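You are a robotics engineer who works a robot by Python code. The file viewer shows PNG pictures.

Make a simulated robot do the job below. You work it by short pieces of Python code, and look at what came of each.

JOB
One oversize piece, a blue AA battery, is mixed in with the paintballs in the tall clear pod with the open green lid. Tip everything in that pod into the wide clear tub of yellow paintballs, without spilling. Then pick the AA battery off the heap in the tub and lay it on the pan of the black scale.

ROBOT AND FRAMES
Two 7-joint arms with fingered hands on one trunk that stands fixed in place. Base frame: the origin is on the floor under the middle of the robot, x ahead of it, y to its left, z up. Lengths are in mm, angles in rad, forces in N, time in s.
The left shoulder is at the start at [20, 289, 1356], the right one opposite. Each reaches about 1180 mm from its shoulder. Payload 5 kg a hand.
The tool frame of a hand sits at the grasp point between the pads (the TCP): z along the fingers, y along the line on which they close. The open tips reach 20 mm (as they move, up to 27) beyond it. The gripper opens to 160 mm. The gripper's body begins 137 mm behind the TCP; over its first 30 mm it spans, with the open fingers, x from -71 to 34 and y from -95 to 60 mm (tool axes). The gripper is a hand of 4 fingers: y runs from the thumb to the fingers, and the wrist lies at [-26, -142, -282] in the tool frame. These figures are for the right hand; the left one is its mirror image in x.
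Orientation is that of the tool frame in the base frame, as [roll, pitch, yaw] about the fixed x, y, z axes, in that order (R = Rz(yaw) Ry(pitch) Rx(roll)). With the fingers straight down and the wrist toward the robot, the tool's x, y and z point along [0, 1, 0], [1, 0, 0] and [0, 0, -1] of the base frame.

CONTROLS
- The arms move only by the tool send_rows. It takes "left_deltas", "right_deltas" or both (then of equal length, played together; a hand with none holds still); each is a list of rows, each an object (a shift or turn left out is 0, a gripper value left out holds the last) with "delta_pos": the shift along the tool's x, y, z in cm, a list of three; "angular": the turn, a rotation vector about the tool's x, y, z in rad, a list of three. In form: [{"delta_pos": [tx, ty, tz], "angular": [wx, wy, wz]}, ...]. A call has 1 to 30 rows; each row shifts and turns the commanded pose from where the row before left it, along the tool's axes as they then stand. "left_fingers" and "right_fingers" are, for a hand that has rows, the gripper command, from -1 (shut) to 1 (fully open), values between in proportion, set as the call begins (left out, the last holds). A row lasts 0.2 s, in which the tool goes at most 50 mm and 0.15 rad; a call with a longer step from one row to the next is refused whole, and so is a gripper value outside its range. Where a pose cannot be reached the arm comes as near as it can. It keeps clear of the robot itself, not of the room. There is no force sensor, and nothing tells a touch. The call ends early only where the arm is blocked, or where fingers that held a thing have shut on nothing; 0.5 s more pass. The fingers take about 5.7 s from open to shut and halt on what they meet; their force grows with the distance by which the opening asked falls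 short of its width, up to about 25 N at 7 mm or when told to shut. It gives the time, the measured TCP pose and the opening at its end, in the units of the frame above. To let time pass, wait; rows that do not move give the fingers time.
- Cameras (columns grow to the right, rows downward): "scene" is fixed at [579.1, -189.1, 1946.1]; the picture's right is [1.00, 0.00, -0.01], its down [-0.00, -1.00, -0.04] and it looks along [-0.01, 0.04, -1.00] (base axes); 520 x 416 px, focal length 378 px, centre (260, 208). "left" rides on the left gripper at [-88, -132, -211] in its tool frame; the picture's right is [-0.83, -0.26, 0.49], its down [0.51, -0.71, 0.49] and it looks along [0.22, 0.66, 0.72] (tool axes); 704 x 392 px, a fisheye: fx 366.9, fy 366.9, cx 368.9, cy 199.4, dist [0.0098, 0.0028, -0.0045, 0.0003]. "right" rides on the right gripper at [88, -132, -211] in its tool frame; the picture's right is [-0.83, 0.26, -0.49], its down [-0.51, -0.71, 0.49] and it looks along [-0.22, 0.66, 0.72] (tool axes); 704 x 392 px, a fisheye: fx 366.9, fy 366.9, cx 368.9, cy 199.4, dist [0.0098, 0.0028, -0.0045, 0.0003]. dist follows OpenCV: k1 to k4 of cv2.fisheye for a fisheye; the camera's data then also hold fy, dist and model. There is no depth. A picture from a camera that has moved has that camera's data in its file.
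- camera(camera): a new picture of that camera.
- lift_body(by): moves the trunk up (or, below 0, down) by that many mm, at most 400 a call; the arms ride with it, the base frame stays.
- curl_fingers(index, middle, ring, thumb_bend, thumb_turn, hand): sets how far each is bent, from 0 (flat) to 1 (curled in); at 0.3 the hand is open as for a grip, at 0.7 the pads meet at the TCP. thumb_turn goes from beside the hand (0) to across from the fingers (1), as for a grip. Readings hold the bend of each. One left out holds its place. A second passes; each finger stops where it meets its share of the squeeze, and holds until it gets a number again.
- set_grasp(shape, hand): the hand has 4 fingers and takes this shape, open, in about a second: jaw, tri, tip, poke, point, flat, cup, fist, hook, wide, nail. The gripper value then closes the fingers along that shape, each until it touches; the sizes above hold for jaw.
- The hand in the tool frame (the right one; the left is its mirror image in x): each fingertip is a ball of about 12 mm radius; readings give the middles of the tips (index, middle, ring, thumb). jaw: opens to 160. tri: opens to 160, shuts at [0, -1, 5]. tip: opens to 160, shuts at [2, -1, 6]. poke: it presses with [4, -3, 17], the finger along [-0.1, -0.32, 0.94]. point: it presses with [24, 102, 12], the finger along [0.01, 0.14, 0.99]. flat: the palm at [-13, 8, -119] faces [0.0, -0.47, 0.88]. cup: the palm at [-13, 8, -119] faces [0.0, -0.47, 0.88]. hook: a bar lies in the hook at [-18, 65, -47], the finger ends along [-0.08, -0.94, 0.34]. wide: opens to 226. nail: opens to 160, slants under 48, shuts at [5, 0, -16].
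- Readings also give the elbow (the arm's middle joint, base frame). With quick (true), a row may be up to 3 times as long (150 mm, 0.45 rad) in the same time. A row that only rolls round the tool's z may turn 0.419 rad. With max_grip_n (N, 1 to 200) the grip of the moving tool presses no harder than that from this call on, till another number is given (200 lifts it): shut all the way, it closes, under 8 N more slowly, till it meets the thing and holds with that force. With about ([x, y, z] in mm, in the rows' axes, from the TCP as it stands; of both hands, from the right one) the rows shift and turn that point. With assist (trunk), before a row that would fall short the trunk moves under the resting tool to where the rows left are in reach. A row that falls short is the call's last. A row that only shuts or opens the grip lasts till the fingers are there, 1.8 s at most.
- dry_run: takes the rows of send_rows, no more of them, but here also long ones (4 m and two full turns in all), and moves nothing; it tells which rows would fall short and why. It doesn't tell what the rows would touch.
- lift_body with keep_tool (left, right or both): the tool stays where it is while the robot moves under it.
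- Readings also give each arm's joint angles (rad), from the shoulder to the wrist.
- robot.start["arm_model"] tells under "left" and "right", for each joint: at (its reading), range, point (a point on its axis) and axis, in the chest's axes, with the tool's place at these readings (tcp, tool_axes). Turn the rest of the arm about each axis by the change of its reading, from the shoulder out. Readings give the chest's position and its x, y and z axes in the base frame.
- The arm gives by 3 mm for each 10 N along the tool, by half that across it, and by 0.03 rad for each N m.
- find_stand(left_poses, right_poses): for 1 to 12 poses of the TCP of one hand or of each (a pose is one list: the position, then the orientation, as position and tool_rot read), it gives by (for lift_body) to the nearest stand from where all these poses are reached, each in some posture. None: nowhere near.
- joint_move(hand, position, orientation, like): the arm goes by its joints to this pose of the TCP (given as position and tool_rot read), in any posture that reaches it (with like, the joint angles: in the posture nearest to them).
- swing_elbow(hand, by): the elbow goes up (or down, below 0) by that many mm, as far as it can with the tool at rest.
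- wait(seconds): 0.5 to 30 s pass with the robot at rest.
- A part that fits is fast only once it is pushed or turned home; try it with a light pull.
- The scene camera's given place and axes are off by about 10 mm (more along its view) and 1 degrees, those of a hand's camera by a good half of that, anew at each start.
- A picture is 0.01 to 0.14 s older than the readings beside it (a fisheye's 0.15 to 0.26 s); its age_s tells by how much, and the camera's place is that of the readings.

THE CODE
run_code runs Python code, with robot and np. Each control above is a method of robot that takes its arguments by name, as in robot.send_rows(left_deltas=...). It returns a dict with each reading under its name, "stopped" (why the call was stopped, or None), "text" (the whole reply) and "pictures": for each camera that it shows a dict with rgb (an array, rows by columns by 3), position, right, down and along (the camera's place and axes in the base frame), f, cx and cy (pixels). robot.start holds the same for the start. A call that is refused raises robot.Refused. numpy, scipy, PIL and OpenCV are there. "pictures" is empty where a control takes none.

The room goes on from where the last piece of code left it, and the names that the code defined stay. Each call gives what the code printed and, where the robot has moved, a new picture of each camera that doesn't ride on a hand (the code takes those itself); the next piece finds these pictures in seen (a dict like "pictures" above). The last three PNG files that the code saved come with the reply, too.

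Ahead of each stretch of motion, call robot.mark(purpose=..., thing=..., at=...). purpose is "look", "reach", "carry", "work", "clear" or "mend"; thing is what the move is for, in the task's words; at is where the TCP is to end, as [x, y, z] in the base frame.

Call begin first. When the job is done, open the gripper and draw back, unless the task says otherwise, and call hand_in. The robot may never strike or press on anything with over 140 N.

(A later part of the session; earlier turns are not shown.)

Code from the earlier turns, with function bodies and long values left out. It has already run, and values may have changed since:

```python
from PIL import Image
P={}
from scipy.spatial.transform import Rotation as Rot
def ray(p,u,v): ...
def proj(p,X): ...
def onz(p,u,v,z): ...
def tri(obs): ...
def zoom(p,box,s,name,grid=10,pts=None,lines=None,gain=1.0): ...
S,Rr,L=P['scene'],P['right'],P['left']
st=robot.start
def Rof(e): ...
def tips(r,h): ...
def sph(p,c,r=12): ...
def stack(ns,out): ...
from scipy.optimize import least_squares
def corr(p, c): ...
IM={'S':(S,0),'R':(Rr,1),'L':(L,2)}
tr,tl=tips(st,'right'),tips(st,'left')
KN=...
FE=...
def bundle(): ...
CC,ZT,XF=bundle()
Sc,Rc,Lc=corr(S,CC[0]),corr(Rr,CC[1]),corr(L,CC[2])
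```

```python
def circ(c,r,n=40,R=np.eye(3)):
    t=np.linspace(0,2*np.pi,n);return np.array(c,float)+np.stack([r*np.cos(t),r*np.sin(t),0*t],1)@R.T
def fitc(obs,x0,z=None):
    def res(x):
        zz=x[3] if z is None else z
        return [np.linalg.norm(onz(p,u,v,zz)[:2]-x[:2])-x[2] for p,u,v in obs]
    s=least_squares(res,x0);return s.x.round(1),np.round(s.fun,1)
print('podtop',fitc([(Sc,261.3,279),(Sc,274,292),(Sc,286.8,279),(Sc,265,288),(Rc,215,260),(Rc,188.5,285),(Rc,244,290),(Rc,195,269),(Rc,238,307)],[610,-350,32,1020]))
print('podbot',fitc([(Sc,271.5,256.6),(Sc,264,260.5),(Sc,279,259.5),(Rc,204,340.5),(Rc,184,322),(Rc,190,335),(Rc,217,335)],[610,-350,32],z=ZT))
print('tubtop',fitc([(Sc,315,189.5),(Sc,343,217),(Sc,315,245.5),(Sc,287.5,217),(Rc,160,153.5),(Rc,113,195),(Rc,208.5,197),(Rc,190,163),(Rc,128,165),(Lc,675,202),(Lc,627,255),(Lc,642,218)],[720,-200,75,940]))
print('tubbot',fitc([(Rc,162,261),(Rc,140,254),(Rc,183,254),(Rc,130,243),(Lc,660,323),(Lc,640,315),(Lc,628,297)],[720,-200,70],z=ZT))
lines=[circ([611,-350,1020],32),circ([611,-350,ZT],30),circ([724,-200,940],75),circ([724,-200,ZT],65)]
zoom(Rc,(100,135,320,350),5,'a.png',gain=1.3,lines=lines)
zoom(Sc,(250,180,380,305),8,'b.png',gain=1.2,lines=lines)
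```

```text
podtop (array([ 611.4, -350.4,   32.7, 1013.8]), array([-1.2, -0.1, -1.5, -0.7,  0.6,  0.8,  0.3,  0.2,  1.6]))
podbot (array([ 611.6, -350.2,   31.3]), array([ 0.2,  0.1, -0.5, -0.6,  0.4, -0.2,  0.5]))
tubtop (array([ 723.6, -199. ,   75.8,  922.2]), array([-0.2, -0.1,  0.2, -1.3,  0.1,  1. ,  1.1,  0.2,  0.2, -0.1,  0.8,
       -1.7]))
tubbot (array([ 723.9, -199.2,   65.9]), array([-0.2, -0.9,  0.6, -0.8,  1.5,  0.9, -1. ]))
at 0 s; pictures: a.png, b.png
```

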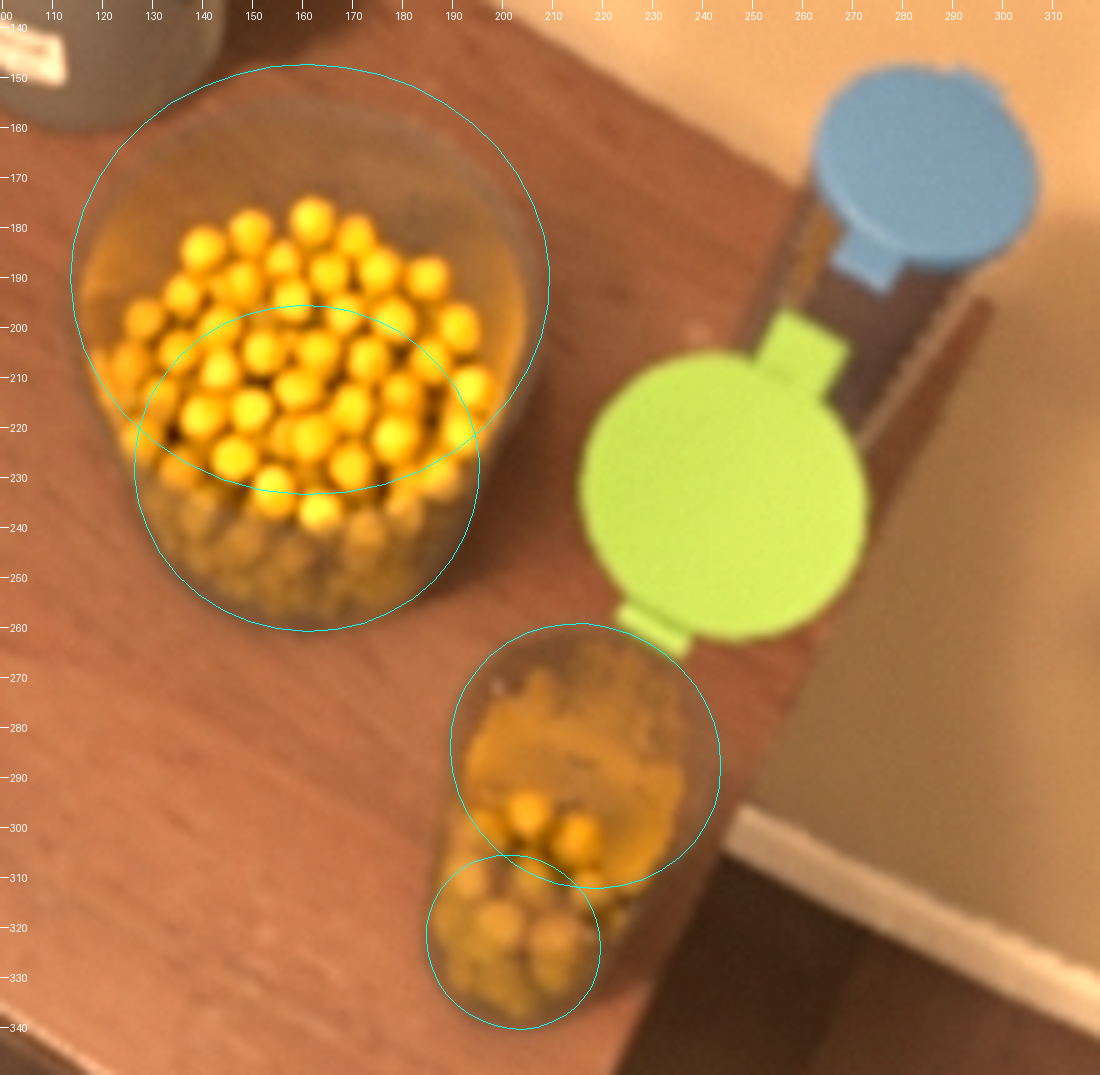

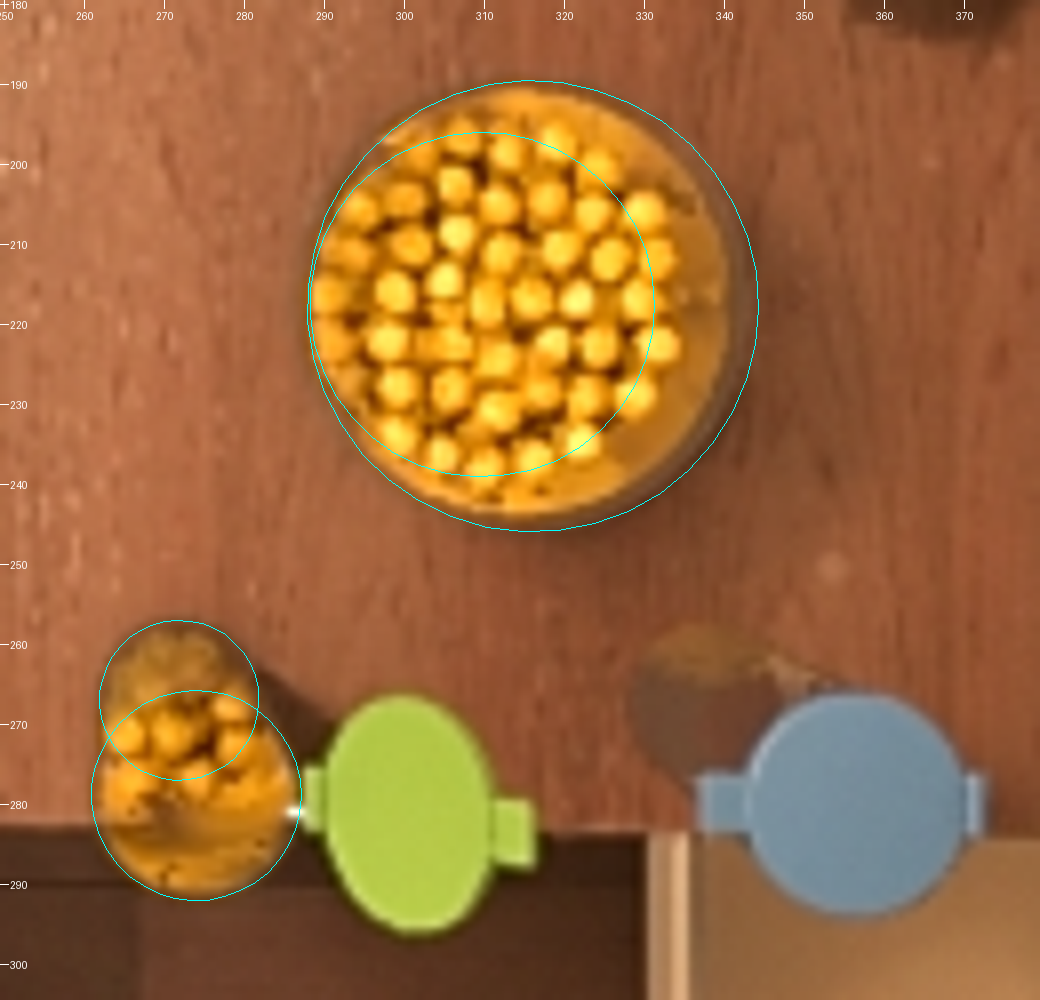

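```python
print('tub balls',tri([(Sc,332.3,222.5),(Rc,185,190)]),tri([(Sc,330,205.7),(Rc,162,178.5)]),tri([(Sc,330,205.7),(Rc,162,178.5),(Lc,637.5,252)]))
for a in [(279,273),(278,267.5),(271,271),(274,277)]:
    for b in [(205,297),(215,302),(206,309)]:
        print(a,b,tri([(Sc,*a),(Rc,*b)]))
print('table',onz(Sc,234.5,282.5,ZT),onz(Sc,236.5,60,ZT),'scale',[onz(Sc,u,v,821).round() for u,v in [(251,63),(324,119),(263,90),(257.5,108.5)]])
from scipy.spatial.transform import Slerp
def Rside(phi):
    a=np.array([np.cos(phi),np.sin(phi),0]);x=np.array([0,0,1.]);return np.stack([x,np.cross(a,x),a],1)
def rows_from(p0,R0,poses):
    rows=[];p,R=np.array(p0,float),R0
    for q,Q in poses:
        rows.append(dict(delta_pos=(R.T@(q-p)/10).tolist(),angular=Rot.from_matrix(R.T@Q).as_rotvec().tolist()));p,R=np.array(q,float),Q
    return rows
rad=np.radians
POD=np.array([611.5,-350.3]);TUB=np.array([723.7,-199.]);RIM=922;PTOP=1016
GZ=905;DEEP=6
def pourpose(theta,phi,beta,daz,back,lipz):
    d=np.array([np.cos(daz),np.sin(daz),0]);psi=daz-np.pi/2
    R0=Rside(psi+beta);ax=np.cross([0,0,1],d)
    R=Rot.from_rotvec(ax*theta).as_matrix()@R0
    lip_t=np.array([PTOP-GZ,-32*np.cos(beta),DEEP+32*np.sin(beta)])
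    lip=np.r_[TUB,lipz]-back*d
    return lip-R@lip_t,R
p0=np.array(st['right_position']);R0=Rof(st['right_tool_rot'])
for phi,beta in [(70,35),(55,25)]:
    Rg=Rside(rad(phi));g=np.r_[POD,GZ]-DEEP*Rg[:,2]
    poses=[(g-110*Rg[:,2]+[0,0,20],Rg),(g,Rg),(g+[0,0,50],Rg)]+[pourpose(rad(t),rad(phi),rad(beta),rad(68),b,z) for t,b,z in [(30,90,1030),(60,48,960),(90,45,937),(115,42,932),(140,35,930)]]
    print([p.round() for p,_ in poses])
    r=robot.dry_run(right_deltas=rows_from(p0,R0,poses));print(r['text'],r.keys())
```

```text
tub balls (array([ 779.848, -213.18 ,  870.247]), [0.1, 0.1]) (array([ 773.488, -166.209,  871.551]), [0.9, 0.9]) (array([ 772.652, -166.7  ,  873.456]), [1.1, 0.9, 0.5])
(279, 273) (205, 297) (array([ 623.115, -344.626,  925.018]), [6.4, 6.4])
(279, 273) (215, 302) (array([ 628.664, -354.535,  893.675]), [0.2, 0.2])
(279, 273) (206, 309) (array([ 624.871, -352.613,  865.696]), [7.7, 7.7])
(278, 267.5) (205, 297) (array([ 625.495, -338.351,  901.44 ]), [0.3, 0.3])
(278, 267.5) (215, 302) (array([ 630.346, -348.142,  874.114]), [7.3, 7.3])
(278, 267.5) (206, 309) (array([ 627.645, -346.39 ,  836.785]), [0.6, 0.6])
(271, 271) (205, 297) (array([ 605.801, -340.248,  965.799]), [2.0, 2.0])
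(271, 271) (215, 302) (array([ 609.407, -348.798,  944.513]), [8.2, 8.2])
(271, 271) (206, 309) (array([ 606.639, -347.37 ,  912.714]), [1.3, 1.3])
(274, 277) (205, 297) (array([ 608.158, -347.222,  976.64 ]), [6.4, 6.4])
(274, 277) (215, 302) (array([ 612.756, -356.193,  949.707]), [0.5, 0.5])
(274, 277) (206, 309) (array([ 608.948, -354.49 ,  926.34 ]), [7.5, 7.5])
table [ 498.751 -397.599  804.665] [497.661 278.395 804.665] scale [array([543., 263., 821.]), array([763.,  95., 821.]), array([579., 181., 821.]), array([563., 125., 821.])]
[array([ 572., -459.,  925.]), array([ 609., -356.,  905.]), array([ 609., -356.,  955.]), array([ 653., -361.,  952.]), array([ 659., -347.,  935.]), array([ 661., -342.,  972.]), array([ 671., -315., 1011.]), array([ 689., -271., 1038.])]
right hand would fall short: row 5, 6, 7, 8 (row 5: joint 5, 6, 7 at its end (1 is at the shoulder); short by 9.0 mm and 0.192 rad; another posture of the arm reaches the last pose; with assist the robot looks for a place from which the rows are in reach)
right fingertips at the last pose, as now bent (base frame): [[763.0, -233.0, 1077.0], [757.0, -251.0, 1100.0], [748.0, -263.0, 1125.0], [619.0, -305.0, 989.0]] dict_keys(['stopped', 'text', 'right hand would fall short', 'right fingertips at the last pose, as now bent (base frame)', 'pictures'])
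[array([ 545., -445.,  925.]), array([ 608., -355.,  905.]), array([ 608., -355.,  955.]), array([ 653., -360.,  951.]), array([ 658., -347.,  934.]), array([ 660., -342.,  972.]), array([ 671., -316., 1010.]), array([ 689., -271., 1037.])]
right hand would fall short: row 4, 5, 6, 7, 8 (row 4: joint 6, 7 at its end (1 is at the shoulder); short by 2.0 mm and 0.052 rad; another posture of the arm reaches the last pose; with assist the robot looks for a place from which the rows are in reach)
right fingertips at the last pose, as now bent (base frame): [[753.0, -222.0, 1082.0], [747.0, -240.0, 1105.0], [736.0, -253.0, 1130.0], [629.0, -317.0, 983.0]] dict_keys(['stopped', 'text', 'right hand would fall short', 'right fingertips at the last pose, as now bent (base frame)', 'pictures'])
at 0 s; pictures: scene
```

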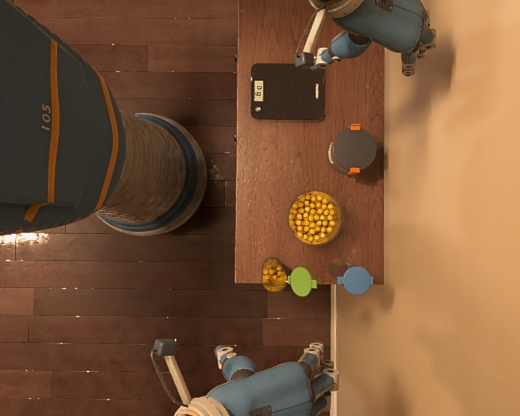

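```python
AM=st['arm_model']
CH=[np.array(st['chest position']),np.array(st['chest axes']).T]
def fk(h,q,dz=0,full=False):
    m=AM[h];R=np.eye(3);t=np.zeros(3);pts=[];axs=[]
    for i in range(7):
        a=np.array(m['axis'][i]);a=a/np.linalg.norm(a);c=np.array(m['point'][i])
        pts.append(R@c+t);axs.append(R@a)
        Ri=Rot.from_rotvec(a*(q[i]-m['at'][i])).as_matrix()
        t=t+R@(c-Ri@c);R=R@Ri
    p=R@np.array(m['tcp'])+t;Rt=R@np.array(m['tool_axes']).T
    o=CH[0]+[0,0,dz]
    if full:return CH[1]@p+o,CH[1]@Rt,np.array(pts)@CH[1].T+o,np.array(axs)@CH[1].T
    return CH[1]@p+o,CH[1]@Rt
print(fk('right',st['right_joint angles'],full=True))
def ik(h,p,R,q0,dz=0,it=60):
    q=np.array(q0,float);lim=np.array(AM[h]['range'])
    for _ in range(it):
        pp,RR,pts,axs=fk(h,q,dz,True)
        e=np.r_[(p-pp)/300,Rot.from_matrix(R@RR.T).as_rotvec()]
        if np.linalg.norm(e)<1e-4:break
        J=np.r_[np.cross(axs,pp-pts).T/300,axs.T]
        dq=J.T@np.linalg.solve(J@J.T+1e-3*np.eye(6),e)
        q=np.clip(q+dq*min(1,0.3/np.abs(dq).max()),lim[:,0],lim[:,1])
    return q,np.linalg.norm(e)
def interp(p0,R0,p1,R1,n):
    rv=Rot.from_matrix(R0.T@R1).as_rotvec()
    return [(p0+(p1-p0)*s,R0@Rot.from_rotvec(rv*s).as_matrix()) for s in np.arange(1,n+1)/n]
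def follow(h,q,poses,dz=0,pr=True):
    p,R=fk(h,q,dz);out=[]
    for p1,R1 in poses:
        for a,b in interp(p,R,p1,R1,6): q,e=ik(h,a,b,q,dz)
        p,R=p1,R1;f=fk(h,q,dz,True);out.append((q,e))
        if pr:print(q.round(2),round(e,3),'elbow',f[2][3].round(),'wrist',f[2][5].round())
    return out
phi,beta=70,35
Rg=Rside(rad(phi));g=np.r_[POD,GZ]-DEEP*Rg[:,2]
poses=[(g-110*Rg[:,2]+[0,0,20],Rg),(g,Rg),(g+[0,0,50],Rg)]+[pourpose(rad(t),rad(phi),rad(beta),rad(68),b,z) for t,b,z in [(30,90,1030),(60,48,960),(90,45,937),(115,42,932),(140,35,930)]]
o=follow('right',st['right_joint angles'],poses)
```

```text
(array([ 589.128, -454.686, 1232.78 ]), array([[ 0.001,  1.   ,  0.005],
       [ 1.   , -0.001, -0.001],
       [-0.   ,  0.005, -1.   ]]), array([[  19.909, -208.502, 1356.596],
       [  19.911, -289.302, 1356.667],
       [  40.258, -331.365, 1482.4  ],
       [ 120.209, -438.509, 1767.56 ],
       [ 238.257, -461.515, 1702.824],
       [ 445.142, -480.704, 1513.961],
       [ 478.41 , -480.781, 1470.204]]), array([[ 0.   , -1.   ,  0.   ],
       [ 0.987, -0.   , -0.16 ],
       [ 0.152, -0.314,  0.937],
       [ 0.317,  0.914,  0.254],
       [ 0.737, -0.069, -0.673],
       [-0.282, -0.935, -0.214],
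       [ 0.606, -0.001, -0.795]]))
[ 2.97  2.   -0.46  1.49  0.43 -0.75 -1.04] 0.0 elbow [  16. -689. 1154.] wrist [ 341. -676.  899.]
[ 2.97  2.3  -0.27  1.56 -0.06 -0.53 -0.79] 0.04 elbow [  -0. -616. 1050.] wrist [ 372. -572.  873.]
[ 2.94  2.24 -0.21  1.68 -0.06 -0.45 -0.73] 0.0 elbow [  -5. -635. 1072.] wrist [ 379. -572.  929.]
[ 2.97  2.57 -0.45  2.02 -1.15  1.01 -0.55] 0.075 elbow [ -16. -520.  974.] wrist [ 332. -298.  943.]
[ 2.97  2.57 -0.48  2.03 -1.15  1.03 -1.12] 0.176 elbow [ -17. -519.  973.] wrist [ 325. -287.  942.]
[ 2.97  2.57 -0.48  2.13 -1.05  1.05 -1.82] 0.309 elbow [ -16. -519.  973.] wrist [ 316. -273.  983.]
[ 2.97  2.57 -0.53  2.2  -0.98  1.11 -2.44] 0.568 elbow [ -17. -518.  973.] wrist [ 298. -251. 1000.]
[ 2.97  2.57 -0.62  2.21 -0.96  1.19 -3.  ] 0.872 elbow [ -19. -516.  972.] wrist [ 276. -226.  992.]
at 0 s; pictures: none, as the robot has not moved
```

```python
rng=np.random.default_rng(0)
def allik(h,p,R,dz=0,n=40):
    lim=np.array(AM[h]['range']);out=[]
    for _ in range(n):
        q,e=ik(h,p,R,rng.uniform(lim[:,0],lim[:,1]),dz,it=50)
        if e<1e-3 and all(np.abs(q-o).max()>0.3 for o in out):out.append(q)
    return sorted(out,key=lambda q:q[0])
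for k in [1,7]:
    print('pose',k)
    for q in allik('right',*poses[k],n=60):
        print(q.round(2),fk('right',q,0,True)[2][3].round())
```

```text
pose 1
[-0.03  1.01  2.57  1.56  0.45 -0.57 -1.16] [  41. -658. 1101.]
[-0.03  0.08 -2.57  1.56 -1.48 -1.15  0.  ] [  34. -345.  912.]
[-0.03  1.01  2.57  1.56 -2.7   0.57  1.98] [  41. -658. 1102.]
[ 0.17  1.12  2.22  1.56 -2.36  0.66  1.75] [  79. -679. 1143.]
[ 0.18 -0.14 -2.22  1.56 -1.79 -1.48 -0.02] [ 118. -253.  920.]
[ 0.43  1.17  1.86  1.56  1.   -0.76 -1.51] [ 114. -688. 1175.]
[ 0.81  1.18  1.35  1.56  1.21 -0.9  -1.61] [ 161. -689. 1211.]
[ 0.85  1.17  1.29  1.56 -1.91  0.92  1.53] [ 167. -689. 1215.]
[ 1.23  1.07  0.74  1.56  1.46 -1.12 -1.67] [ 234. -670. 1254.]
[ 1.26  1.05  0.69  1.56 -1.66  1.14  1.47] [ 241. -667. 1258.]
[ 1.4   0.23 -0.4   1.56  2.41 -1.98 -1.36] [ 440. -406. 1253.]
[ 1.43  0.3  -0.33  1.56 -0.83  1.93  1.72] [ 435. -434. 1265.]
[ 1.47  0.75  0.16  1.56  1.81 -1.49 -1.65] [ 345. -592. 1291.]
[ 1.48  0.75  0.15  1.56 -1.33  1.5   1.5 ] [ 346. -590. 1291.]
[ 2.94  2.57  0.05  1.56 -0.74 -0.65 -0.31] [ -20. -534.  983.]
pose 7
[ 0.38  0.49  2.26  2.08  2.23 -1.41  0.38] [ 190. -476.  986.]
[ 0.38  0.49  2.25  2.08 -0.91  1.42 -2.76] [ 191. -477.  987.]
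[ 0.8   0.66  1.76  2.08  2.45 -1.72  0.67] [ 293. -536. 1100.]
[ 0.96  0.67  1.57  2.08 -0.61  1.8  -2.36] [ 325. -540. 1143.]
[ 1.22  0.64  1.27  2.08 -0.43  1.91 -2.15] [ 373. -529. 1218.]
[ 1.27  0.62  1.21  2.08  2.74 -1.93  1.03] [ 381. -524. 1232.]
[ 1.82  0.18  0.52  2.08  0.29  1.97 -1.34] [ 457. -353. 1437.]
[ 1.94 -0.08  0.32  2.08 -2.6  -1.85  2.1 ] [ 447. -242. 1486.]
[ 2.01 -0.4   0.12  2.08 -2.37 -1.63  2.39] [ 406. -111. 1500.]
[ 2.01 -0.4   0.12  2.08  0.77  1.63 -0.76] [ 405. -111. 1500.]
at 0 s; pictures: none, as the robot has not moved
```

```python
import time
def rodr(a,t):
    K=np.array([[0,-a[2],a[1]],[a[2],0,-a[0]],[-a[1],a[0],0]]);return np.eye(3)+np.sin(t)*K+(1-np.cos(t))*K@K
_M={h:dict(a=[np.array(a)/np.linalg.norm(a) for a in AM[h]['axis']],c=np.array(AM[h]['point']),tcp=np.array(AM[h]['tcp']),T=np.array(AM[h]['tool_axes']).T) for h in AM}
for h in _M:
    _M[h]['K']=[np.array([[0,-a[2],a[1]],[a[2],0,-a[0]],[-a[1],a[0],0]]) for a in _M[h]['a']];_M[h]['K2']=[K@K for K in _M[h]['K']]
I3=np.eye(3)
def fk(h,q,dz=0,full=False):
    m=_M[h];R=CH[1];t=CH[0]+[0,0,dz];pts=np.empty((7,3));axs=np.empty((7,3));at=AM[h]['at']
    for i in range(7):
        c=m['c'][i];pts[i]=R@c+t;axs[i]=R@m['a'][i];d=q[i]-at[i]
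        R=R@(I3+np.sin(d)*m['K'][i]+(1-np.cos(d))*m['K2'][i]);t=pts[i]-R@c
    return (R@m['tcp']+t,R@m['T'],pts,axs) if full else (R@m['tcp']+t,R@m['T'])
LIM=np.array(AM['right']['range'])
def mkposes(phi,beta,daz):
    Rg=Rside(rad(phi));g=np.r_[POD,GZ]-DEEP*Rg[:,2]
    return [(g,Rg),(g+[0,0,50],Rg)]+[pourpose(rad(t),rad(phi),rad(beta),rad(daz),b,z) for t,b,z in [(60,48,960),(90,45,937),(115,42,932),(140,35,930)]]
t0=time.time()
for phi,beta,daz in [(70,35,68),(70,50,70),(85,55,70),(85,70,70),(55,35,72)]:
    for q0 in [[0.81,1.18,1.35,1.56,1.21,-0.9,-1.61],[0.85,1.17,1.29,1.56,-1.91,0.92,1.53],[1.47,0.75,0.16,1.56,1.81,-1.49,-1.65],[1.48,0.75,0.15,1.56,-1.33,1.5,1.5]]:
        ps=mkposes(phi,beta,daz);o=follow('right',q0,ps,pr=False)
        Q=np.array([q for q,e in o]);mg=np.minimum(Q-LIM[:,0],LIM[:,1]-Q).min(0)
        print(phi,beta,daz,Q[0].round(1),Q[3].round(1),Q[-1].round(1),'err',round(max(e for q,e in o),3),'margin',mg.min().round(2),mg.argmin()+1)
print(time.time()-t0)
```

```text
70 35 68 [ 0.8  1.2  1.3  1.6  1.2 -0.9 -1.6] [ 1.8  0.3  0.2  2.3  2.9 -2.  -3. ] [ 2.5 -0.4  0.1  2.5  2.9 -1.3 -3. ] err 1.481 margin 0.0 2
70 35 68 [ 0.9  1.2  1.3  1.6 -1.9  0.9  1.5] [ 1.   0.9  1.4  2.1 -0.7  1.8 -1.2] [ 1.2  0.6  1.3  2.1 -0.4  1.9 -2.2] err 0.0 margin 0.09 6
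70 35 68 [ 1.5  0.8  0.2  1.6  1.8 -1.5 -1.6] [ 1.8  0.3  0.2  2.3  2.9 -2.  -3. ] [ 2.5 -0.4  0.1  2.5  2.9 -1.3 -3. ] err 1.481 margin 0.0 2
70 35 68 [ 1.5  0.7  0.2  1.6 -1.3  1.5  1.5] [ 1.5  0.6  0.6  2.1 -0.3  2.  -0.8] [ 1.6  0.4  0.8  2.1 -0.1  2.  -1.7] err 0.022 margin 0.0 6
70 50 70 [ 0.8  1.2  1.3  1.6  1.2 -0.9 -1.6] [ 2.1  0.2  0.1  2.4  2.9 -1.6 -3. ] [ 2.5 -0.4  0.   2.4  2.9 -0.9 -3. ] err 1.287 margin 0.0 2
70 50 70 [ 0.9  1.2  1.3  1.6 -1.9  0.9  1.5] [ 1.1  1.   1.4  2.2 -0.3  1.6 -1.3] [ 1.4  0.5  1.3  2.  -0.   2.  -2.1] err 0.004 margin 0.0 6
70 50 70 [ 1.5  0.8  0.2  1.6  1.8 -1.5 -1.6] [ 2.1  0.2  0.1  2.4  2.9 -1.6 -3. ] [ 2.5 -0.4  0.   2.4  2.9 -0.9 -3. ] err 1.287 margin 0.0 2
70 50 70 [ 1.5  0.7  0.2  1.6 -1.3  1.5  1.5] [ 1.9  0.3  0.3  2.2  0.2  1.7 -0.3] [ 2.  -0.1  0.4  2.   0.8  1.6 -1.1] err 0.0 margin 0.29 2
85 55 70 [ 0.9  1.1  1.2  1.3  0.8 -1.  -1.2] [ 2.1  0.1  0.1  2.4  2.9 -1.5 -3. ] [ 2.4 -0.4 -0.1  2.3  2.9 -0.8 -3. ] err 1.136 margin 0.0 2
85 55 70 [ 1.   1.1  1.2  1.3 -2.3  1.   1.9] [ 1.2  1.   1.3  2.2 -0.2  1.6 -1.3] [ 1.5  0.5  1.2  2.   0.2  2.  -2. ] err 0.024 margin 0.0 6
85 55 70 [ 1.5  0.7  0.1  1.3  1.6 -1.5 -1.4] [ 2.1  0.1  0.1  2.4  2.9 -1.5 -3. ] [ 2.4 -0.4 -0.1  2.3  2.9 -0.8 -3. ] err 1.136 margin 0.0 2
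85 55 70 [ 1.5  0.7  0.1  1.3 -1.5  1.5  1.7] [ 2.   0.3  0.2  2.2  0.3  1.5 -0.3] [ 2.1 -0.2  0.3  2.   1.   1.4 -1.1] err 0.0 margin 0.19 2
85 70 70 [ 0.9  1.1  1.2  1.3  0.8 -1.  -1.2] [ 2.1 -0.4 -0.4  2.2  2.9 -0.9 -2.3] [ 2.2 -0.4  0.2  1.8  1.4  1.1 -1.3] err 1.055 margin 0.0 2
85 70 70 [ 1.   1.1  1.2  1.3 -2.3  1.   1.9] [ 1.6  1.   1.1  2.2  0.3  1.4 -1.3] [ 1.7  0.3  1.1  1.8  0.7  1.9 -1.8] err 0.0 margin 0.06 6
85 70 70 [ 1.5  0.7  0.1  1.3  1.6 -1.5 -1.4] [ 2.1 -0.4 -0.4  2.2  2.9 -0.9 -2.3] [ 2.2 -0.4  0.2  1.8  1.4  1.1 -1.3] err 1.055 margin 0.0 2
85 70 70 [ 1.5  0.7  0.1  1.3 -1.5  1.5  1.7] [ 2.2 -0.1 -0.1  2.2  0.3  0.9  0.1] [ 2.2 -0.4  0.2  1.8  1.4  1.1 -1.3] err 0.0 margin 0.0 2
55 35 72 [ 0.7  1.2  1.4  1.7  1.6 -1.  -2. ] [ 1.8  0.2  0.2  2.2  2.9 -2.  -3. ] [ 2.4 -0.4  0.1  2.5  2.9 -1.4 -3. ] err 1.407 margin 0.0 2
55 35 72 [ 0.7  1.2  1.4  1.7 -1.5  1.   1.1] [ 1.   1.   1.4  2.1 -0.7  1.7 -1.2] [ 1.2  0.7  1.3  2.1 -0.5  1.8 -2.2] err 0.0 margin 0.19 6
55 35 72 [ 1.4  0.8  0.3  1.7  2.  -1.5 -1.9] [ 1.8  0.2  0.2  2.2  2.9 -2.  -3. ] [ 2.4 -0.4  0.1  2.5  2.9 -1.4 -3. ] err 1.407 margin 0.0 2
55 35 72 [ 1.4  0.8  0.3  1.7 -1.1  1.5  1.3] [ 1.7  0.4  0.3  2.1 -0.1  2.  -0.4] [ 1.9  0.   0.3  2.1  0.4  1.9 -1.1] err 0.0 margin 0.02 6
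2.491189479827881
at 0 s; pictures: none, as the robot has not moved
```

```python
for dz in [0,-100,-200]:
  for phi,beta,daz in [(70,35,70),(60,25,70),(60,15,70),(75,45,70)]:
    for q0 in [[0.43,1.17,1.86,1.56,-2.14,0.76,1.63],[0.85,1.17,1.29,1.56,-1.91,0.92,1.53],[1.26,1.05,0.69,1.56,-1.66,1.14,1.47]]:
        ps=mkposes(phi,beta,daz);o=follow('right',q0,ps,dz=dz,pr=False)
        Q=np.array([q for q,e in o]);mg=np.minimum(Q-LIM[:,0],LIM[:,1]-Q).min(0)
        f=fk('right',Q[-1],dz,True)
        print(dz,phi,beta,daz,Q[0].round(1),Q[3].round(1),Q[-1].round(1),'err',round(max(e for q,e in o),3),'margin',mg.min().round(2),mg.argmin()+1,f[2][3].round(),f[2][5].round())
```

```text
0 70 35 70 [ 0.4  1.2  1.9  1.6 -2.1  0.8  1.6] [ 0.5  0.9  1.9  2.1 -0.9  1.5 -1.4] [ 0.8  0.7  1.8  2.1 -0.7  1.7 -2.5] err 0.0 margin 0.35 6 [ 282. -544. 1097.] [ 404. -148. 1087.]
0 70 35 70 [ 0.9  1.2  1.3  1.6 -1.9  0.9  1.5] [ 1.   0.9  1.4  2.1 -0.7  1.7 -1.2] [ 1.2  0.7  1.3  2.1 -0.5  1.9 -2.2] err 0.0 margin 0.14 6 [ 366. -539. 1219.] [ 404. -148. 1087.]
0 70 35 70 [ 1.3  1.1  0.7  1.6 -1.7  1.1  1.5] [ 1.4  0.8  0.8  2.1 -0.4  1.9 -0.9] [ 1.6  0.4  0.8  2.1 -0.1  2.  -1.7] err 0.0 margin 0.02 6 [ 436. -456. 1363.] [ 404. -148. 1087.]
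0 60 25 70 [ 0.3  1.2  2.   1.7 -1.8  0.8  1.3] [ 0.4  0.9  2.   2.  -1.1  1.5 -1.4] [ 0.6  0.8  1.8  2.1 -0.9  1.5 -2.4] err 0.0 margin 0.41 4 [ 237. -572. 1084.] [ 386. -187. 1051.]
0 60 25 70 [ 0.8  1.2  1.4  1.7 -1.6  0.9  1.2] [ 0.9  0.9  1.3  2.  -0.9  1.8 -1.2] [ 1.1  0.7  1.2  2.1 -0.7  1.7 -2.1] err 0.0 margin 0.2 6 [ 335. -569. 1203.] [ 386. -187. 1051.]
0 60 25 70 [ 1.2  1.1  0.7  1.7 -1.5  1.2  1.3] [ 1.3  0.7  0.8  2.  -0.7  2.  -0.9] [ 1.6  0.5  0.7  2.1 -0.4  2.  -1.8] err 0.0 margin 0.0 6 [ 419. -493. 1329.] [ 386. -187. 1051.]
0 60 15 70 [ 0.3  1.2  2.   1.7 -1.8  0.8  1.3] [ 0.3  0.8  2.   1.9 -1.4  1.5 -1.2] [ 0.5  0.8  1.9  2.1 -1.1  1.3 -2.3] err 0.0 margin 0.4 6 [ 199. -597. 1084.] [ 377. -230. 1015.]
0 60 15 70 [ 0.8  1.2  1.4  1.7 -1.6  0.9  1.2] [ 0.8  0.8  1.3  1.9 -1.1  1.8 -1.1] [ 1.1  0.8  1.2  2.1 -0.9  1.6 -2.1] err 0.0 margin 0.08 6 [ 309. -594. 1199.] [ 377. -230. 1015.]
0 60 15 70 [ 1.2  1.1  0.7  1.7 -1.5  1.2  1.3] [ 1.   0.8  1.1  1.9 -1.   1.9 -1.1] [ 1.3  0.8  1.   2.1 -0.8  1.7 -2. ] err 0.001 margin 0.0 6 [ 345. -576. 1240.] [ 377. -230. 1015.]
0 75 45 70 [ 0.5  1.2  1.8  1.5 -2.3  0.8  1.8] [ 0.6  0.9  1.9  2.2 -0.6  1.5 -1.5] [ 0.9  0.6  1.7  2.1 -0.5  1.9 -2.5] err 0.0 margin 0.15 6 [ 332. -516. 1127.] [ 431. -114. 1122.]
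0 75 45 70 [ 0.9  1.2  1.3  1.5 -2.   0.9  1.7] [ 1.1  1.   1.4  2.2 -0.4  1.7 -1.2] [ 1.3  0.6  1.3  2.1 -0.2  2.  -2.1] err 0.0 margin 0.03 6 [ 397. -507. 1249.] [ 431. -114. 1122.]
0 75 45 70 [ 1.3  1.   0.7  1.5 -1.8  1.2  1.6] [ 1.6  0.8  0.8  2.2 -0.2  1.8 -0.9] [ 1.7  0.4  0.8  2.1  0.2  2.  -1.6] err 0.0 margin 0.05 6 [ 446. -426. 1394.] [ 431. -114. 1122.]
-100 70 35 70 [ 0.5  1.3  1.9  1.8 -2.   0.6  1.6] [ 0.7  1.   1.9  2.3 -0.7  1.6 -1.5] [ 1.   0.7  1.7  2.2 -0.5  1.8 -2.5] err 0.0 margin 0.21 4 [ 330. -556. 1072.] [ 404. -148. 1087.]
-100 70 35 70 [ 1.   1.3  1.3  1.8 -1.9  0.8  1.5] [ 1.2  1.   1.3  2.3 -0.5  1.8 -1.3] [ 1.4  0.7  1.3  2.2 -0.3  1.9 -2.2] err 0.0 margin 0.09 6 [ 382. -547. 1198.] [ 404. -148. 1087.]
-100 70 35 70 [ 1.5  1.2  0.7  1.8 -1.7  0.9  1.5] [ 1.7  0.8  0.7  2.3 -0.3  1.9 -0.9] [ 1.9  0.4  0.7  2.2  0.1  1.9 -1.7] err 0.0 margin 0.06 6 [ 422. -455. 1365.] [ 404. -148. 1087.]
-100 60 25 70 [ 0.3  1.3  2.   1.9 -1.7  0.7  1.2] [ 0.6  0.9  1.9  2.2 -1.   1.6 -1.5] [ 0.9  0.8  1.8  2.3 -0.7  1.6 -2.5] err 0.0 margin 0.25 4 [ 281. -588. 1047.] [ 386. -187. 1051.]
-100 60 25 70 [ 0.9  1.4  1.4  1.9 -1.6  0.8  1.2] [ 1.1  1.   1.3  2.2 -0.8  1.8 -1.3] [ 1.4  0.8  1.2  2.3 -0.5  1.8 -2.2] err 0.0 margin 0.16 6 [ 349. -582. 1172.] [ 386. -187. 1051.]
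-100 60 25 70 [ 1.4  1.3  0.7  1.9 -1.5  1.   1.2] [ 1.4  0.8  0.9  2.2 -0.6  2.  -1.1] [ 1.7  0.6  0.8  2.3 -0.3  1.9 -1.9] err 0.002 margin 0.0 6 [ 402. -521. 1296.] [ 386. -187. 1051.]
-100 60 15 70 [ 0.3  1.3  2.   1.9 -1.7  0.7  1.2] [ 0.5  0.9  1.9  2.1 -1.2  1.6 -1.4] [ 0.8  0.9  1.8  2.2 -0.9  1.4 -2.4] err 0.0 margin 0.27 4 [ 239. -619. 1046.] [ 377. -230. 1015.]
-100 60 15 70 [ 0.9  1.4  1.4  1.9 -1.6  0.8  1.2] [ 1.   0.9  1.3  2.1 -1.   1.9 -1.2] [ 1.3  0.9  1.2  2.2 -0.8  1.6 -2.2] err 0.0 margin 0.03 6 [ 319. -611. 1165.] [ 377. -230. 1015.]
-100 60 15 70 [ 1.4  1.3  0.7  1.9 -1.5  1.   1.2] [ 1.1  0.9  1.2  2.1 -1.   1.9 -1.2] [ 1.4  0.9  1.1  2.2 -0.7  1.7 -2.1] err 0.001 margin 0.0 6 [ 329. -606. 1182.] [ 377. -230. 1015.]
-100 75 45 70 [ 0.5  1.3  1.9  1.7 -2.2  0.7  1.8] [ 0.8  1.   1.9  2.3 -0.4  1.6 -1.6] [ 1.2  0.6  1.7  2.2 -0.3  2.  -2.5] err 0.0 margin 0.04 6 [ 373. -524. 1111.] [ 431. -114. 1122.]
-100 75 45 70 [ 1.   1.3  1.3  1.7 -2.1  0.8  1.7] [ 1.3  1.   1.3  2.3 -0.3  1.7 -1.3] [ 1.5  0.6  1.3  2.2  0.   2.  -2.1] err 0.007 margin 0.0 6 [ 409. -512. 1234.] [ 431. -114. 1122.]
-100 75 45 70 [ 1.5  1.2  0.6  1.7 -1.8  1.   1.6] [ 1.8  0.8  0.7  2.3 -0.1  1.8 -0.9] [ 2.   0.3  0.8  2.2  0.4  1.9 -1.6] err 0.0 margin 0.11 6 [ 424. -419. 1402.] [ 431. -114. 1122.]
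-200 70 35 70 [ 0.5  1.5  2.   2.  -1.9  0.5  1.6] [ 0.9  1.   1.9  2.4 -0.5  1.7 -1.7] [ 1.2  0.7  1.8  2.3 -0.3  1.9 -2.6] err 0.0 margin 0.1 4 [ 360. -558. 1039.] [ 404. -148. 1087.]
-200 70 35 70 [ 1.1  1.5  1.4  2.  -1.9  0.6  1.6] [ 1.3  1.   1.4  2.4 -0.4  1.8 -1.4] [ 1.6  0.7  1.3  2.3 -0.1  1.9 -2.3] err 0.0 margin 0.09 6 [ 382. -554. 1167.] [ 404. -148. 1087.]
-200 70 35 70 [ 1.7  1.4  0.7  2.  -1.8  0.7  1.5] [ 1.9  0.9  0.7  2.4 -0.1  1.9 -1. ] [ 2.1  0.5  0.8  2.3  0.3  1.9 -1.7] err 0.0 margin 0.1 4 [ 383. -464. 1355.] [ 404. -148. 1087.]
-200 60 25 70 [ 0.4  1.5  2.1  2.1 -1.5  0.6  1.1] [ 0.7  1.   1.9  2.4 -0.8  1.6 -1.6] [ 1.1  0.8  1.8  2.4 -0.5  1.6 -2.6] err 0.0 margin 0.12 4 [ 314. -593. 1006.] [ 386. -187. 1051.]
-200 60 25 70 [ 1.   1.5  1.4  2.1 -1.4  0.7  1.1] [ 1.2  1.   1.4  2.4 -0.7  1.8 -1.4] [ 1.5  0.8  1.3  2.4 -0.3  1.8 -2.3] err 0.0 margin 0.12 4 [ 351. -591. 1136.] [ 386. -187. 1051.]
-200 60 25 70 [ 1.6  1.5  0.7  2.1 -1.4  0.7  1.1] [ 1.7  0.9  0.9  2.4 -0.5  2.  -1.2] [ 2.   0.6  0.8  2.4 -0.1  1.9 -1.9] err 0.006 margin 0.0 6 [ 376. -536. 1275.] [ 386. -187. 1051.]
-200 60 15 70 [ 0.4  1.5  2.1  2.1 -1.5  0.6  1.1] [ 0.7  1.   1.9  2.3 -1.   1.6 -1.5] [ 1.   0.9  1.8  2.4 -0.7  1.4 -2.5] err 0.0 margin 0.14 4 [ 268. -629. 1002.] [ 377. -230. 1015.]
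-200 60 15 70 [ 1.   1.5  1.4  2.1 -1.4  0.7  1.1] [ 1.2  1.   1.3  2.3 -0.9  1.8 -1.4] [ 1.5  0.9  1.2  2.4 -0.6  1.6 -2.2] err 0.0 margin 0.01 6 [ 316. -624. 1125.] [ 377. -230. 1015.]
-200 60 15 70 [ 1.6  1.5  0.7  2.1 -1.4  0.7  1.1] [ 1.2  1.   1.3  2.3 -0.9  1.9 -1.3] [ 1.5  0.9  1.2  2.4 -0.6  1.6 -2.2] err 0.002 margin 0.0 6 [ 319. -623. 1133.] [ 377. -230. 1015.]
-200 75 45 70 [ 0.6  1.5  1.9  1.9 -2.2  0.6  1.8] [ 1.   1.   2.   2.4 -0.2  1.7 -1.7] [ 1.3  0.6  1.7  2.2 -0.1  2.  -2.6] err 0.026 margin 0.0 6 [ 393. -523. 1068.] [ 431. -114. 1122.]
-200 75 45 70 [ 1.1  1.5  1.4  1.9 -2.1  0.6  1.8] [ 1.4  1.1  1.5  2.4 -0.1  1.7 -1.5] [ 1.7  0.6  1.3  2.2  0.2  2.  -2.2] err 0.005 margin 0.0 6 [ 402. -519. 1203.] [ 431. -114. 1122.]
-200 75 45 70 [ 1.8  1.4  0.6  1.9 -2.   0.7  1.7] [ 2.   0.9  0.8  2.4  0.1  1.7 -1.1] [ 2.2  0.4  0.8  2.2  0.6  1.8 -1.7] err 0.0 margin 0.08 4 [ 381. -436. 1378.] [ 431. -114. 1122.]
at 0 s; pictures: none, as the robot has not moved
```

```python
PHI,BETA,DAZ=rad(65),rad(30),rad(70)
Rg=Rside(PHI);G=np.r_[POD,GZ]-DEEP*Rg[:,2]
qs=np.array(st['right_joint angles'])
qg,e=ik('right',G,Rg,[0.55,1.2,1.7,1.6,-1.9,0.8,1.4]);print(qg,e)
PRE=G-150*Rg[:,2]+[0,0,30]
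qp=follow('right',qg,[(PRE,Rg)])[0][0];print(PRE)
tp=np.array(st['right_fingertips'])
for s in np.linspace(0,1,11):
    p,R,pts,_=fk('right',qs+(qp-qs)*s,0,True)
    u=(PRE-p0)/np.linalg.norm(PRE-p0);dev=np.linalg.norm(np.cross(p-p0,u))
    print(round(s,1),p.round(),'dev',round(dev),'index',(p+R@tp[0]).round(),'thumb',(p+R@tp[3]).round(),'elbow',pts[3].round())
```

```text
[ 0.531  1.191  1.687  1.624 -1.899  0.814  1.422] 7.464931856759879e-06
[ 0.5   1.39  1.63  1.56 -2.06  0.99  1.69] 0.0 elbow [  77. -723. 1258.] wrist [ 297. -687.  909.]
[ 545.572 -491.684  935.   ]
0.0 [ 589. -455. 1233.] dev 10 index [ 679. -444. 1228.] thumb [ 497. -455. 1229.] elbow [ 120. -439. 1768.]
0.1 [ 637. -377. 1142.] dev 103 index [ 726. -359. 1136.] thumb [ 544. -384. 1140.] elbow [ 213. -477. 1716.]
0.2 [ 665. -292. 1066.] dev 204 index [ 753. -269. 1064.] thumb [ 573. -302. 1062.] elbow [ 283. -514. 1642.]
0.3 [ 681. -216. 1013.] dev 288 index [ 770. -195. 1017.] thumb [ 589. -224. 1007.] elbow [ 327. -548. 1556.]
0.4 [ 693. -168.  984.] dev 341 index [ 783. -155.  992.] thumb [ 601. -168.  975.] elbow [ 342. -581. 1467.]
0.5 [ 703. -159.  968.] dev 356 index [ 794. -157.  980.] thumb [ 612. -148.  960.] elbow [ 330. -612. 1383.]
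0.6 [ 708. -191.  957.] dev 332 index [ 798. -203.  969.] thumb [ 619. -167.  951.] elbow [ 295. -641. 1313.]
0.7 [ 698. -255.  945.] dev 274 index [ 785. -279.  956.] thumb [ 612. -221.  941.] elbow [ 243. -667. 1264.]
0.8 [ 666. -338.  935.] dev 192 index [ 750. -370.  946.] thumb [ 583. -296.  933.] elbow [ 184. -690. 1238.]
0.9 [ 613. -421.  930.] dev 97 index [ 696. -457.  941.] thumb [ 532. -376.  929.] elbow [ 126. -708. 1237.]
1.0 [ 546. -492.  935.] dev 0 index [ 630. -525.  945.] thumb [ 463. -450.  935.] elbow [  77. -723. 1258.]
at 0 s; pictures: none, as the robot has not moved
```

```python
HP=np.vstack([tp,[[88,-132,-211],[0,117,-40],[-80,60,-100],[0,-107,-40]]])
def jpath(qa,qb,pr=False):
    pa=fk('right',qa)[0];pb=fk('right',qb)[0];u=(pb-pa)/np.linalg.norm(pb-pa);mc=1e9;md=0
    for s in np.linspace(0,1,11):
        p,R,pts,_=fk('right',qa+(qb-qa)*s,0,True);dev=np.linalg.norm(np.cross(p-pa,u))
        H=p+HP@R.T
        # box around both pods and lid
        lo=np.array([578,-386,700]);hi=np.array([850,-315,1090])
        c=np.linalg.norm(np.maximum(0,np.maximum(lo-H,H-hi)),axis=1).min()
        mc=min(mc,c);md=max(md,dev)
        if pr:print(round(s,1),p.round(),'dev',round(dev),'clear',round(c),'elbow',pts[3].round())
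    return round(mc),round(md)
for s in [0.4,0.5,0.6]:
  for off in [0,-30,-50]:
    pv=p0+(PRE-p0)*s+[0,off,0];Rv=R0@Rot.from_rotvec(Rot.from_matrix(R0.T@Rg).as_rotvec()*s).as_matrix()
    for seed in [qs+(qp-qs)*s,np.array([1.6,1.3,0.6,1.9,-1.5,1.0,1.0])]:
        qv,e=ik('right',pv,Rv,seed)
        print(s,off,qv.round(2),round(e,3),jpath(qs,qv),jpath(qv,qp))
```

```text
0.4 0 [ 2.97  1.06 -0.5   2.08  0.44 -0.14 -1.02] 0.35 (88, 23) (8, 135)
0.4 0 [ 1.19  1.72  1.8   2.06 -1.43 -0.49  0.61] 0.0 (1, 346) (79, 105)
0.4 -30 [ 2.97  0.99 -0.51  2.01  0.78 -0.26 -1.33] 0.15 (114, 12) (18, 146)
0.4 -30 [-0.07  2.11  2.57  2.01 -2.56  0.23  1.98] 0.149 (0, 403) (132, 42)
0.4 -50 [ 2.97  0.96 -0.53  1.96  0.82 -0.33 -1.36] 0.071 (128, 10) (21, 147)
0.4 -50 [-0.    2.06  2.57  1.96 -2.86  0.25  2.25] 0.078 (0, 404) (132, 33)
0.5 0 [ 2.47  1.91  0.62  2.02 -1.46 -0.63  0.51] 0.0 (12, 150) (96, 144)
0.5 0 [ 0.16  1.87  2.47  2.02 -2.86  0.17  2.22] 0.0 (0, 401) (96, 16)
0.5 -30 [ 2.38  1.88  0.7   1.96 -1.32 -0.62  0.38] 0.0 (16, 164) (106, 147)
0.5 -30 [ 0.17  1.88  2.44  1.96 -2.86  0.25  2.22] 0.0 (0, 411) (123, 16)
0.5 -50 [ 2.18  1.83  0.84  1.91 -1.17 -0.57  0.26] 0.0 (8, 189) (107, 143)
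0.5 -50 [ 0.17  1.89  2.42  1.91 -2.86  0.3   2.22] 0.0 (0, 410) (132, 16)
0.6 0 [ 0.71  1.73  1.9   1.96 -2.86  0.24  2.18] 0.0 (0, 352) (78, 34)
0.6 0 [ 0.71  1.73  1.9   1.96 -2.86  0.24  2.18] 0.0 (0, 352) (78, 34)
0.6 -30 [ 0.65  1.74  1.95  1.9  -2.86  0.32  2.19] 0.0 (0, 366) (99, 30)
0.6 -30 [ 0.65  1.74  1.95  1.9  -2.86  0.32  2.19] 0.0 (0, 366) (99, 30)
0.6 -50 [ 0.61  1.75  1.98  1.85 -2.86  0.37  2.19] 0.0 (0, 372) (112, 26)
0.6 -50 [ 0.61  1.75  1.98  1.85 -2.86  0.37  2.19] 0.0 (0, 372) (112, 26)
at 0 s; pictures: none, as the robot has not moved
```

```python
def pathres(x,nv):
    Qs=[qs]+list(x.reshape(nv,7))+[qp];r=[];prev=None
    lo=np.array([578,-386,700]);hi=np.array([850,-315,1090])
    for qa,qb in zip(Qs[:-1],Qs[1:]):
        for s in np.linspace(0,1,9)[(0 if prev is None else 1):]:
            p,R=fk('right',qa+(qb-qa)*s);H=p+HP@R.T
            c=np.linalg.norm(np.maximum(0,np.maximum(lo-H,H-hi)),axis=1).min()
            r.append(3*max(0,70-c))
            if prev is not None:r+=list(p-prev[0])+list(150*(R-prev[1]).ravel())
            prev=(p,R)
        r+=list(5*(qb-qa))
    return np.array(r)
VS={}
for nv in [1,2]:
    x0=np.ravel([qs+(qp-qs)*(i+1)/(nv+1) for i in range(nv)])
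    s=least_squares(pathres,x0,args=(nv,),bounds=(np.tile(LIM[:,0]+.1,nv),np.tile(LIM[:,1]-.1,nv)))
    Qs=[qs]+list(s.x.reshape(nv,7))+[qp];print(nv,s.cost,np.round(Qs,2));VS[nv]=Qs
    for a,b in zip(Qs[:-1],Qs[1:]):jpath(a,b,True);print(fk('right',b)[1].round(2))
```

```text
1 109541.14913389493 [[ 2.98  0.32 -0.28  2.09 -0.06 -0.19 -0.36]
 [ 2.06  0.69  0.64  1.85 -1.2   0.39  1.13]
 [ 0.5   1.39  1.63  1.56 -2.06  0.99  1.69]]
0.0 [ 589. -455. 1233.] dev 0 clear 150 elbow [ 120. -439. 1768.]
0.1 [ 620. -418. 1206.] dev 26 clear 114 elbow [ 157. -451. 1752.]
0.2 [ 647. -376. 1182.] dev 47 clear 88 elbow [ 191. -464. 1732.]
0.3 [ 671. -330. 1162.] dev 62 clear 63 elbow [ 223. -476. 1710.]
0.4 [ 691. -282. 1146.] dev 70 clear 50 elbow [ 251. -489. 1685.]
0.5 [ 707. -233. 1136.] dev 72 clear 56 elbow [ 277. -501. 1658.]
0.6 [ 719. -186. 1133.] dev 67 clear 96 elbow [ 298. -513. 1628.]
0.7 [ 728. -144. 1137.] dev 56 clear 95 elbow [ 316. -525. 1597.]
0.8 [ 734. -107. 1147.] dev 41 clear 109 elbow [ 330. -537. 1565.]
0.9 [ 738.  -78. 1162.] dev 21 clear 128 elbow [ 341. -548. 1533.]
1.0 [ 741.  -58. 1180.] dev 0 clear 147 elbow [ 348. -560. 1500.]
[[-0.09  0.99  0.06]
 [ 0.41 -0.01  0.91]
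 [ 0.91  0.11 -0.41]]
0.0 [ 741.  -58. 1180.] dev 0 clear 147 elbow [ 348. -560. 1500.]
0.1 [ 743.  -68. 1159.] dev 16 clear 128 elbow [ 348. -582. 1444.]
0.2 [ 744.  -91. 1136.] dev 31 clear 105 elbow [ 338. -603. 1391.]
0.3 [ 743. -126. 1111.] dev 45 clear 73 elbow [ 319. -623. 1343.]
0.4 [ 736. -171. 1082.] dev 58 clear 32 elbow [ 291. -642. 1303.]
0.5 [ 723. -223. 1051.] dev 67 clear 0 elbow [ 258. -660. 1271.]
0.6 [ 702. -279. 1020.] dev 70 clear 0 elbow [ 220. -676. 1249.]
0.7 [ 672. -336.  991.] dev 65 clear 0 elbow [ 181. -690. 1237.]
0.8 [ 635. -392.  966.] dev 51 clear 26 elbow [ 143. -703. 1235.]
0.9 [ 592. -444.  947.] dev 29 clear 71 elbow [ 107. -714. 1242.]
1.0 [ 546. -492.  935.] dev 0 clear 132 elbow [  77. -723. 1258.]
[[-0.    0.91  0.42]
 [ 0.   -0.42  0.91]
 [ 1.   -0.   -0.  ]]
2 104917.89279758476 [[ 2.98  0.32 -0.28  2.09 -0.06 -0.19 -0.36]
 [ 2.45  0.83  0.42  2.   -0.28  0.05  0.14]
 [ 0.89  0.97  1.45  1.9  -1.18  0.66  1.23]
 [ 0.5   1.39  1.63  1.56 -2.06  0.99  1.69]]
0.0 [ 589. -455. 1233.] dev 0 clear 150 elbow [ 120. -439. 1768.]
0.1 [ 605. -419. 1213.] dev 15 clear 121 elbow [ 141. -458. 1754.]
0.2 [ 618. -384. 1197.] dev 27 clear 101 elbow [ 160. -476. 1739.]
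0.3 [ 629. -349. 1185.] dev 36 clear 86 elbow [ 178. -495. 1723.]
0.4 [ 640. -316. 1176.] dev 41 clear 74 elbow [ 194. -512. 1705.]
0.5 [ 649. -285. 1172.] dev 43 clear 67 elbow [ 207. -530. 1686.]
0.6 [ 658. -257. 1171.] dev 41 clear 65 elbow [ 219. -547. 1665.]
0.7 [ 668. -232. 1174.] dev 35 clear 76 elbow [ 229. -563. 1644.]
0.8 [ 677. -211. 1180.] dev 27 clear 92 elbow [ 236. -579. 1622.]
0.9 [ 687. -195. 1190.] dev 15 clear 108 elbow [ 241. -594. 1600.]
1.0 [ 698. -184. 1202.] dev 0 clear 123 elbow [ 244. -609. 1577.]
[[ 0.    1.    0.09]
 [ 0.68 -0.07  0.73]
 [ 0.73  0.06 -0.68]]
0.0 [ 698. -184. 1202.] dev 0 clear 123 elbow [ 244. -609. 1577.]
0.1 [ 702. -155. 1169.] dev 23 clear 84 elbow [ 273. -611. 1539.]
0.2 [ 703. -128. 1139.] dev 43 clear 64 elbow [ 295. -614. 1498.]
0.3 [ 702. -106. 1114.] dev 59 clear 77 elbow [ 311. -616. 1455.]
0.4 [ 700.  -90. 1091.] dev 71 clear 96 elbow [ 319. -619. 1410.]
0.5 [ 697.  -79. 1072.] dev 76 clear 111 elbow [ 321. -622. 1365.]
0.6 [ 694.  -76. 1054.] dev 75 clear 121 elbow [ 315. -625. 1321.]
0.7 [ 690.  -80. 1038.] dev 67 clear 106 elbow [ 304. -628. 1280.]
0.8 [ 684.  -92. 1022.] dev 52 clear 79 elbow [ 286. -631. 1241.]
0.9 [ 676. -110. 1005.] dev 29 clear 69 elbow [ 263. -635. 1206.]
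1.0 [ 664. -135.  988.] dev 0 clear 85 elbow [ 235. -639. 1175.]
[[ 0.34  0.84  0.43]
 [-0.39 -0.29  0.87]
 [ 0.86 -0.46  0.23]]
0.0 [ 664. -135.  988.] dev 0 clear 85 elbow [ 235. -639. 1175.]
0.1 [ 668. -179.  979.] dev 18 clear 60 elbow [ 217. -650. 1178.]
0.2 [ 668. -222.  971.] dev 31 clear 14 elbow [ 200. -661. 1181.]
0.3 [ 663. -263.  964.] dev 40 clear 0 elbow [ 182. -671. 1186.]
0.4 [ 655. -302.  958.] dev 45 clear 0 elbow [ 165. -681. 1193.]
0.5 [ 643. -339.  953.] dev 45 clear 0 elbow [ 149. -690. 1201.]
0.6 [ 629. -374.  948.] dev 42 clear 23 elbow [ 133. -698. 1210.]
0.7 [ 611. -407.  945.] dev 36 clear 46 elbow [ 117. -705. 1220.]
0.8 [ 592. -437.  941.] dev 26 clear 67 elbow [ 103. -712. 1231.]
0.9 [ 570. -465.  938.] dev 14 clear 96 elbow [  89. -718. 1244.]
1.0 [ 546. -492.  935.] dev 0 clear 132 elbow [  77. -723. 1258.]
[[-0.    0.91  0.42]
 [ 0.   -0.42  0.91]
 [ 1.   -0.   -0.  ]]
at 0 s; pictures: none, as the robot has not moved
```

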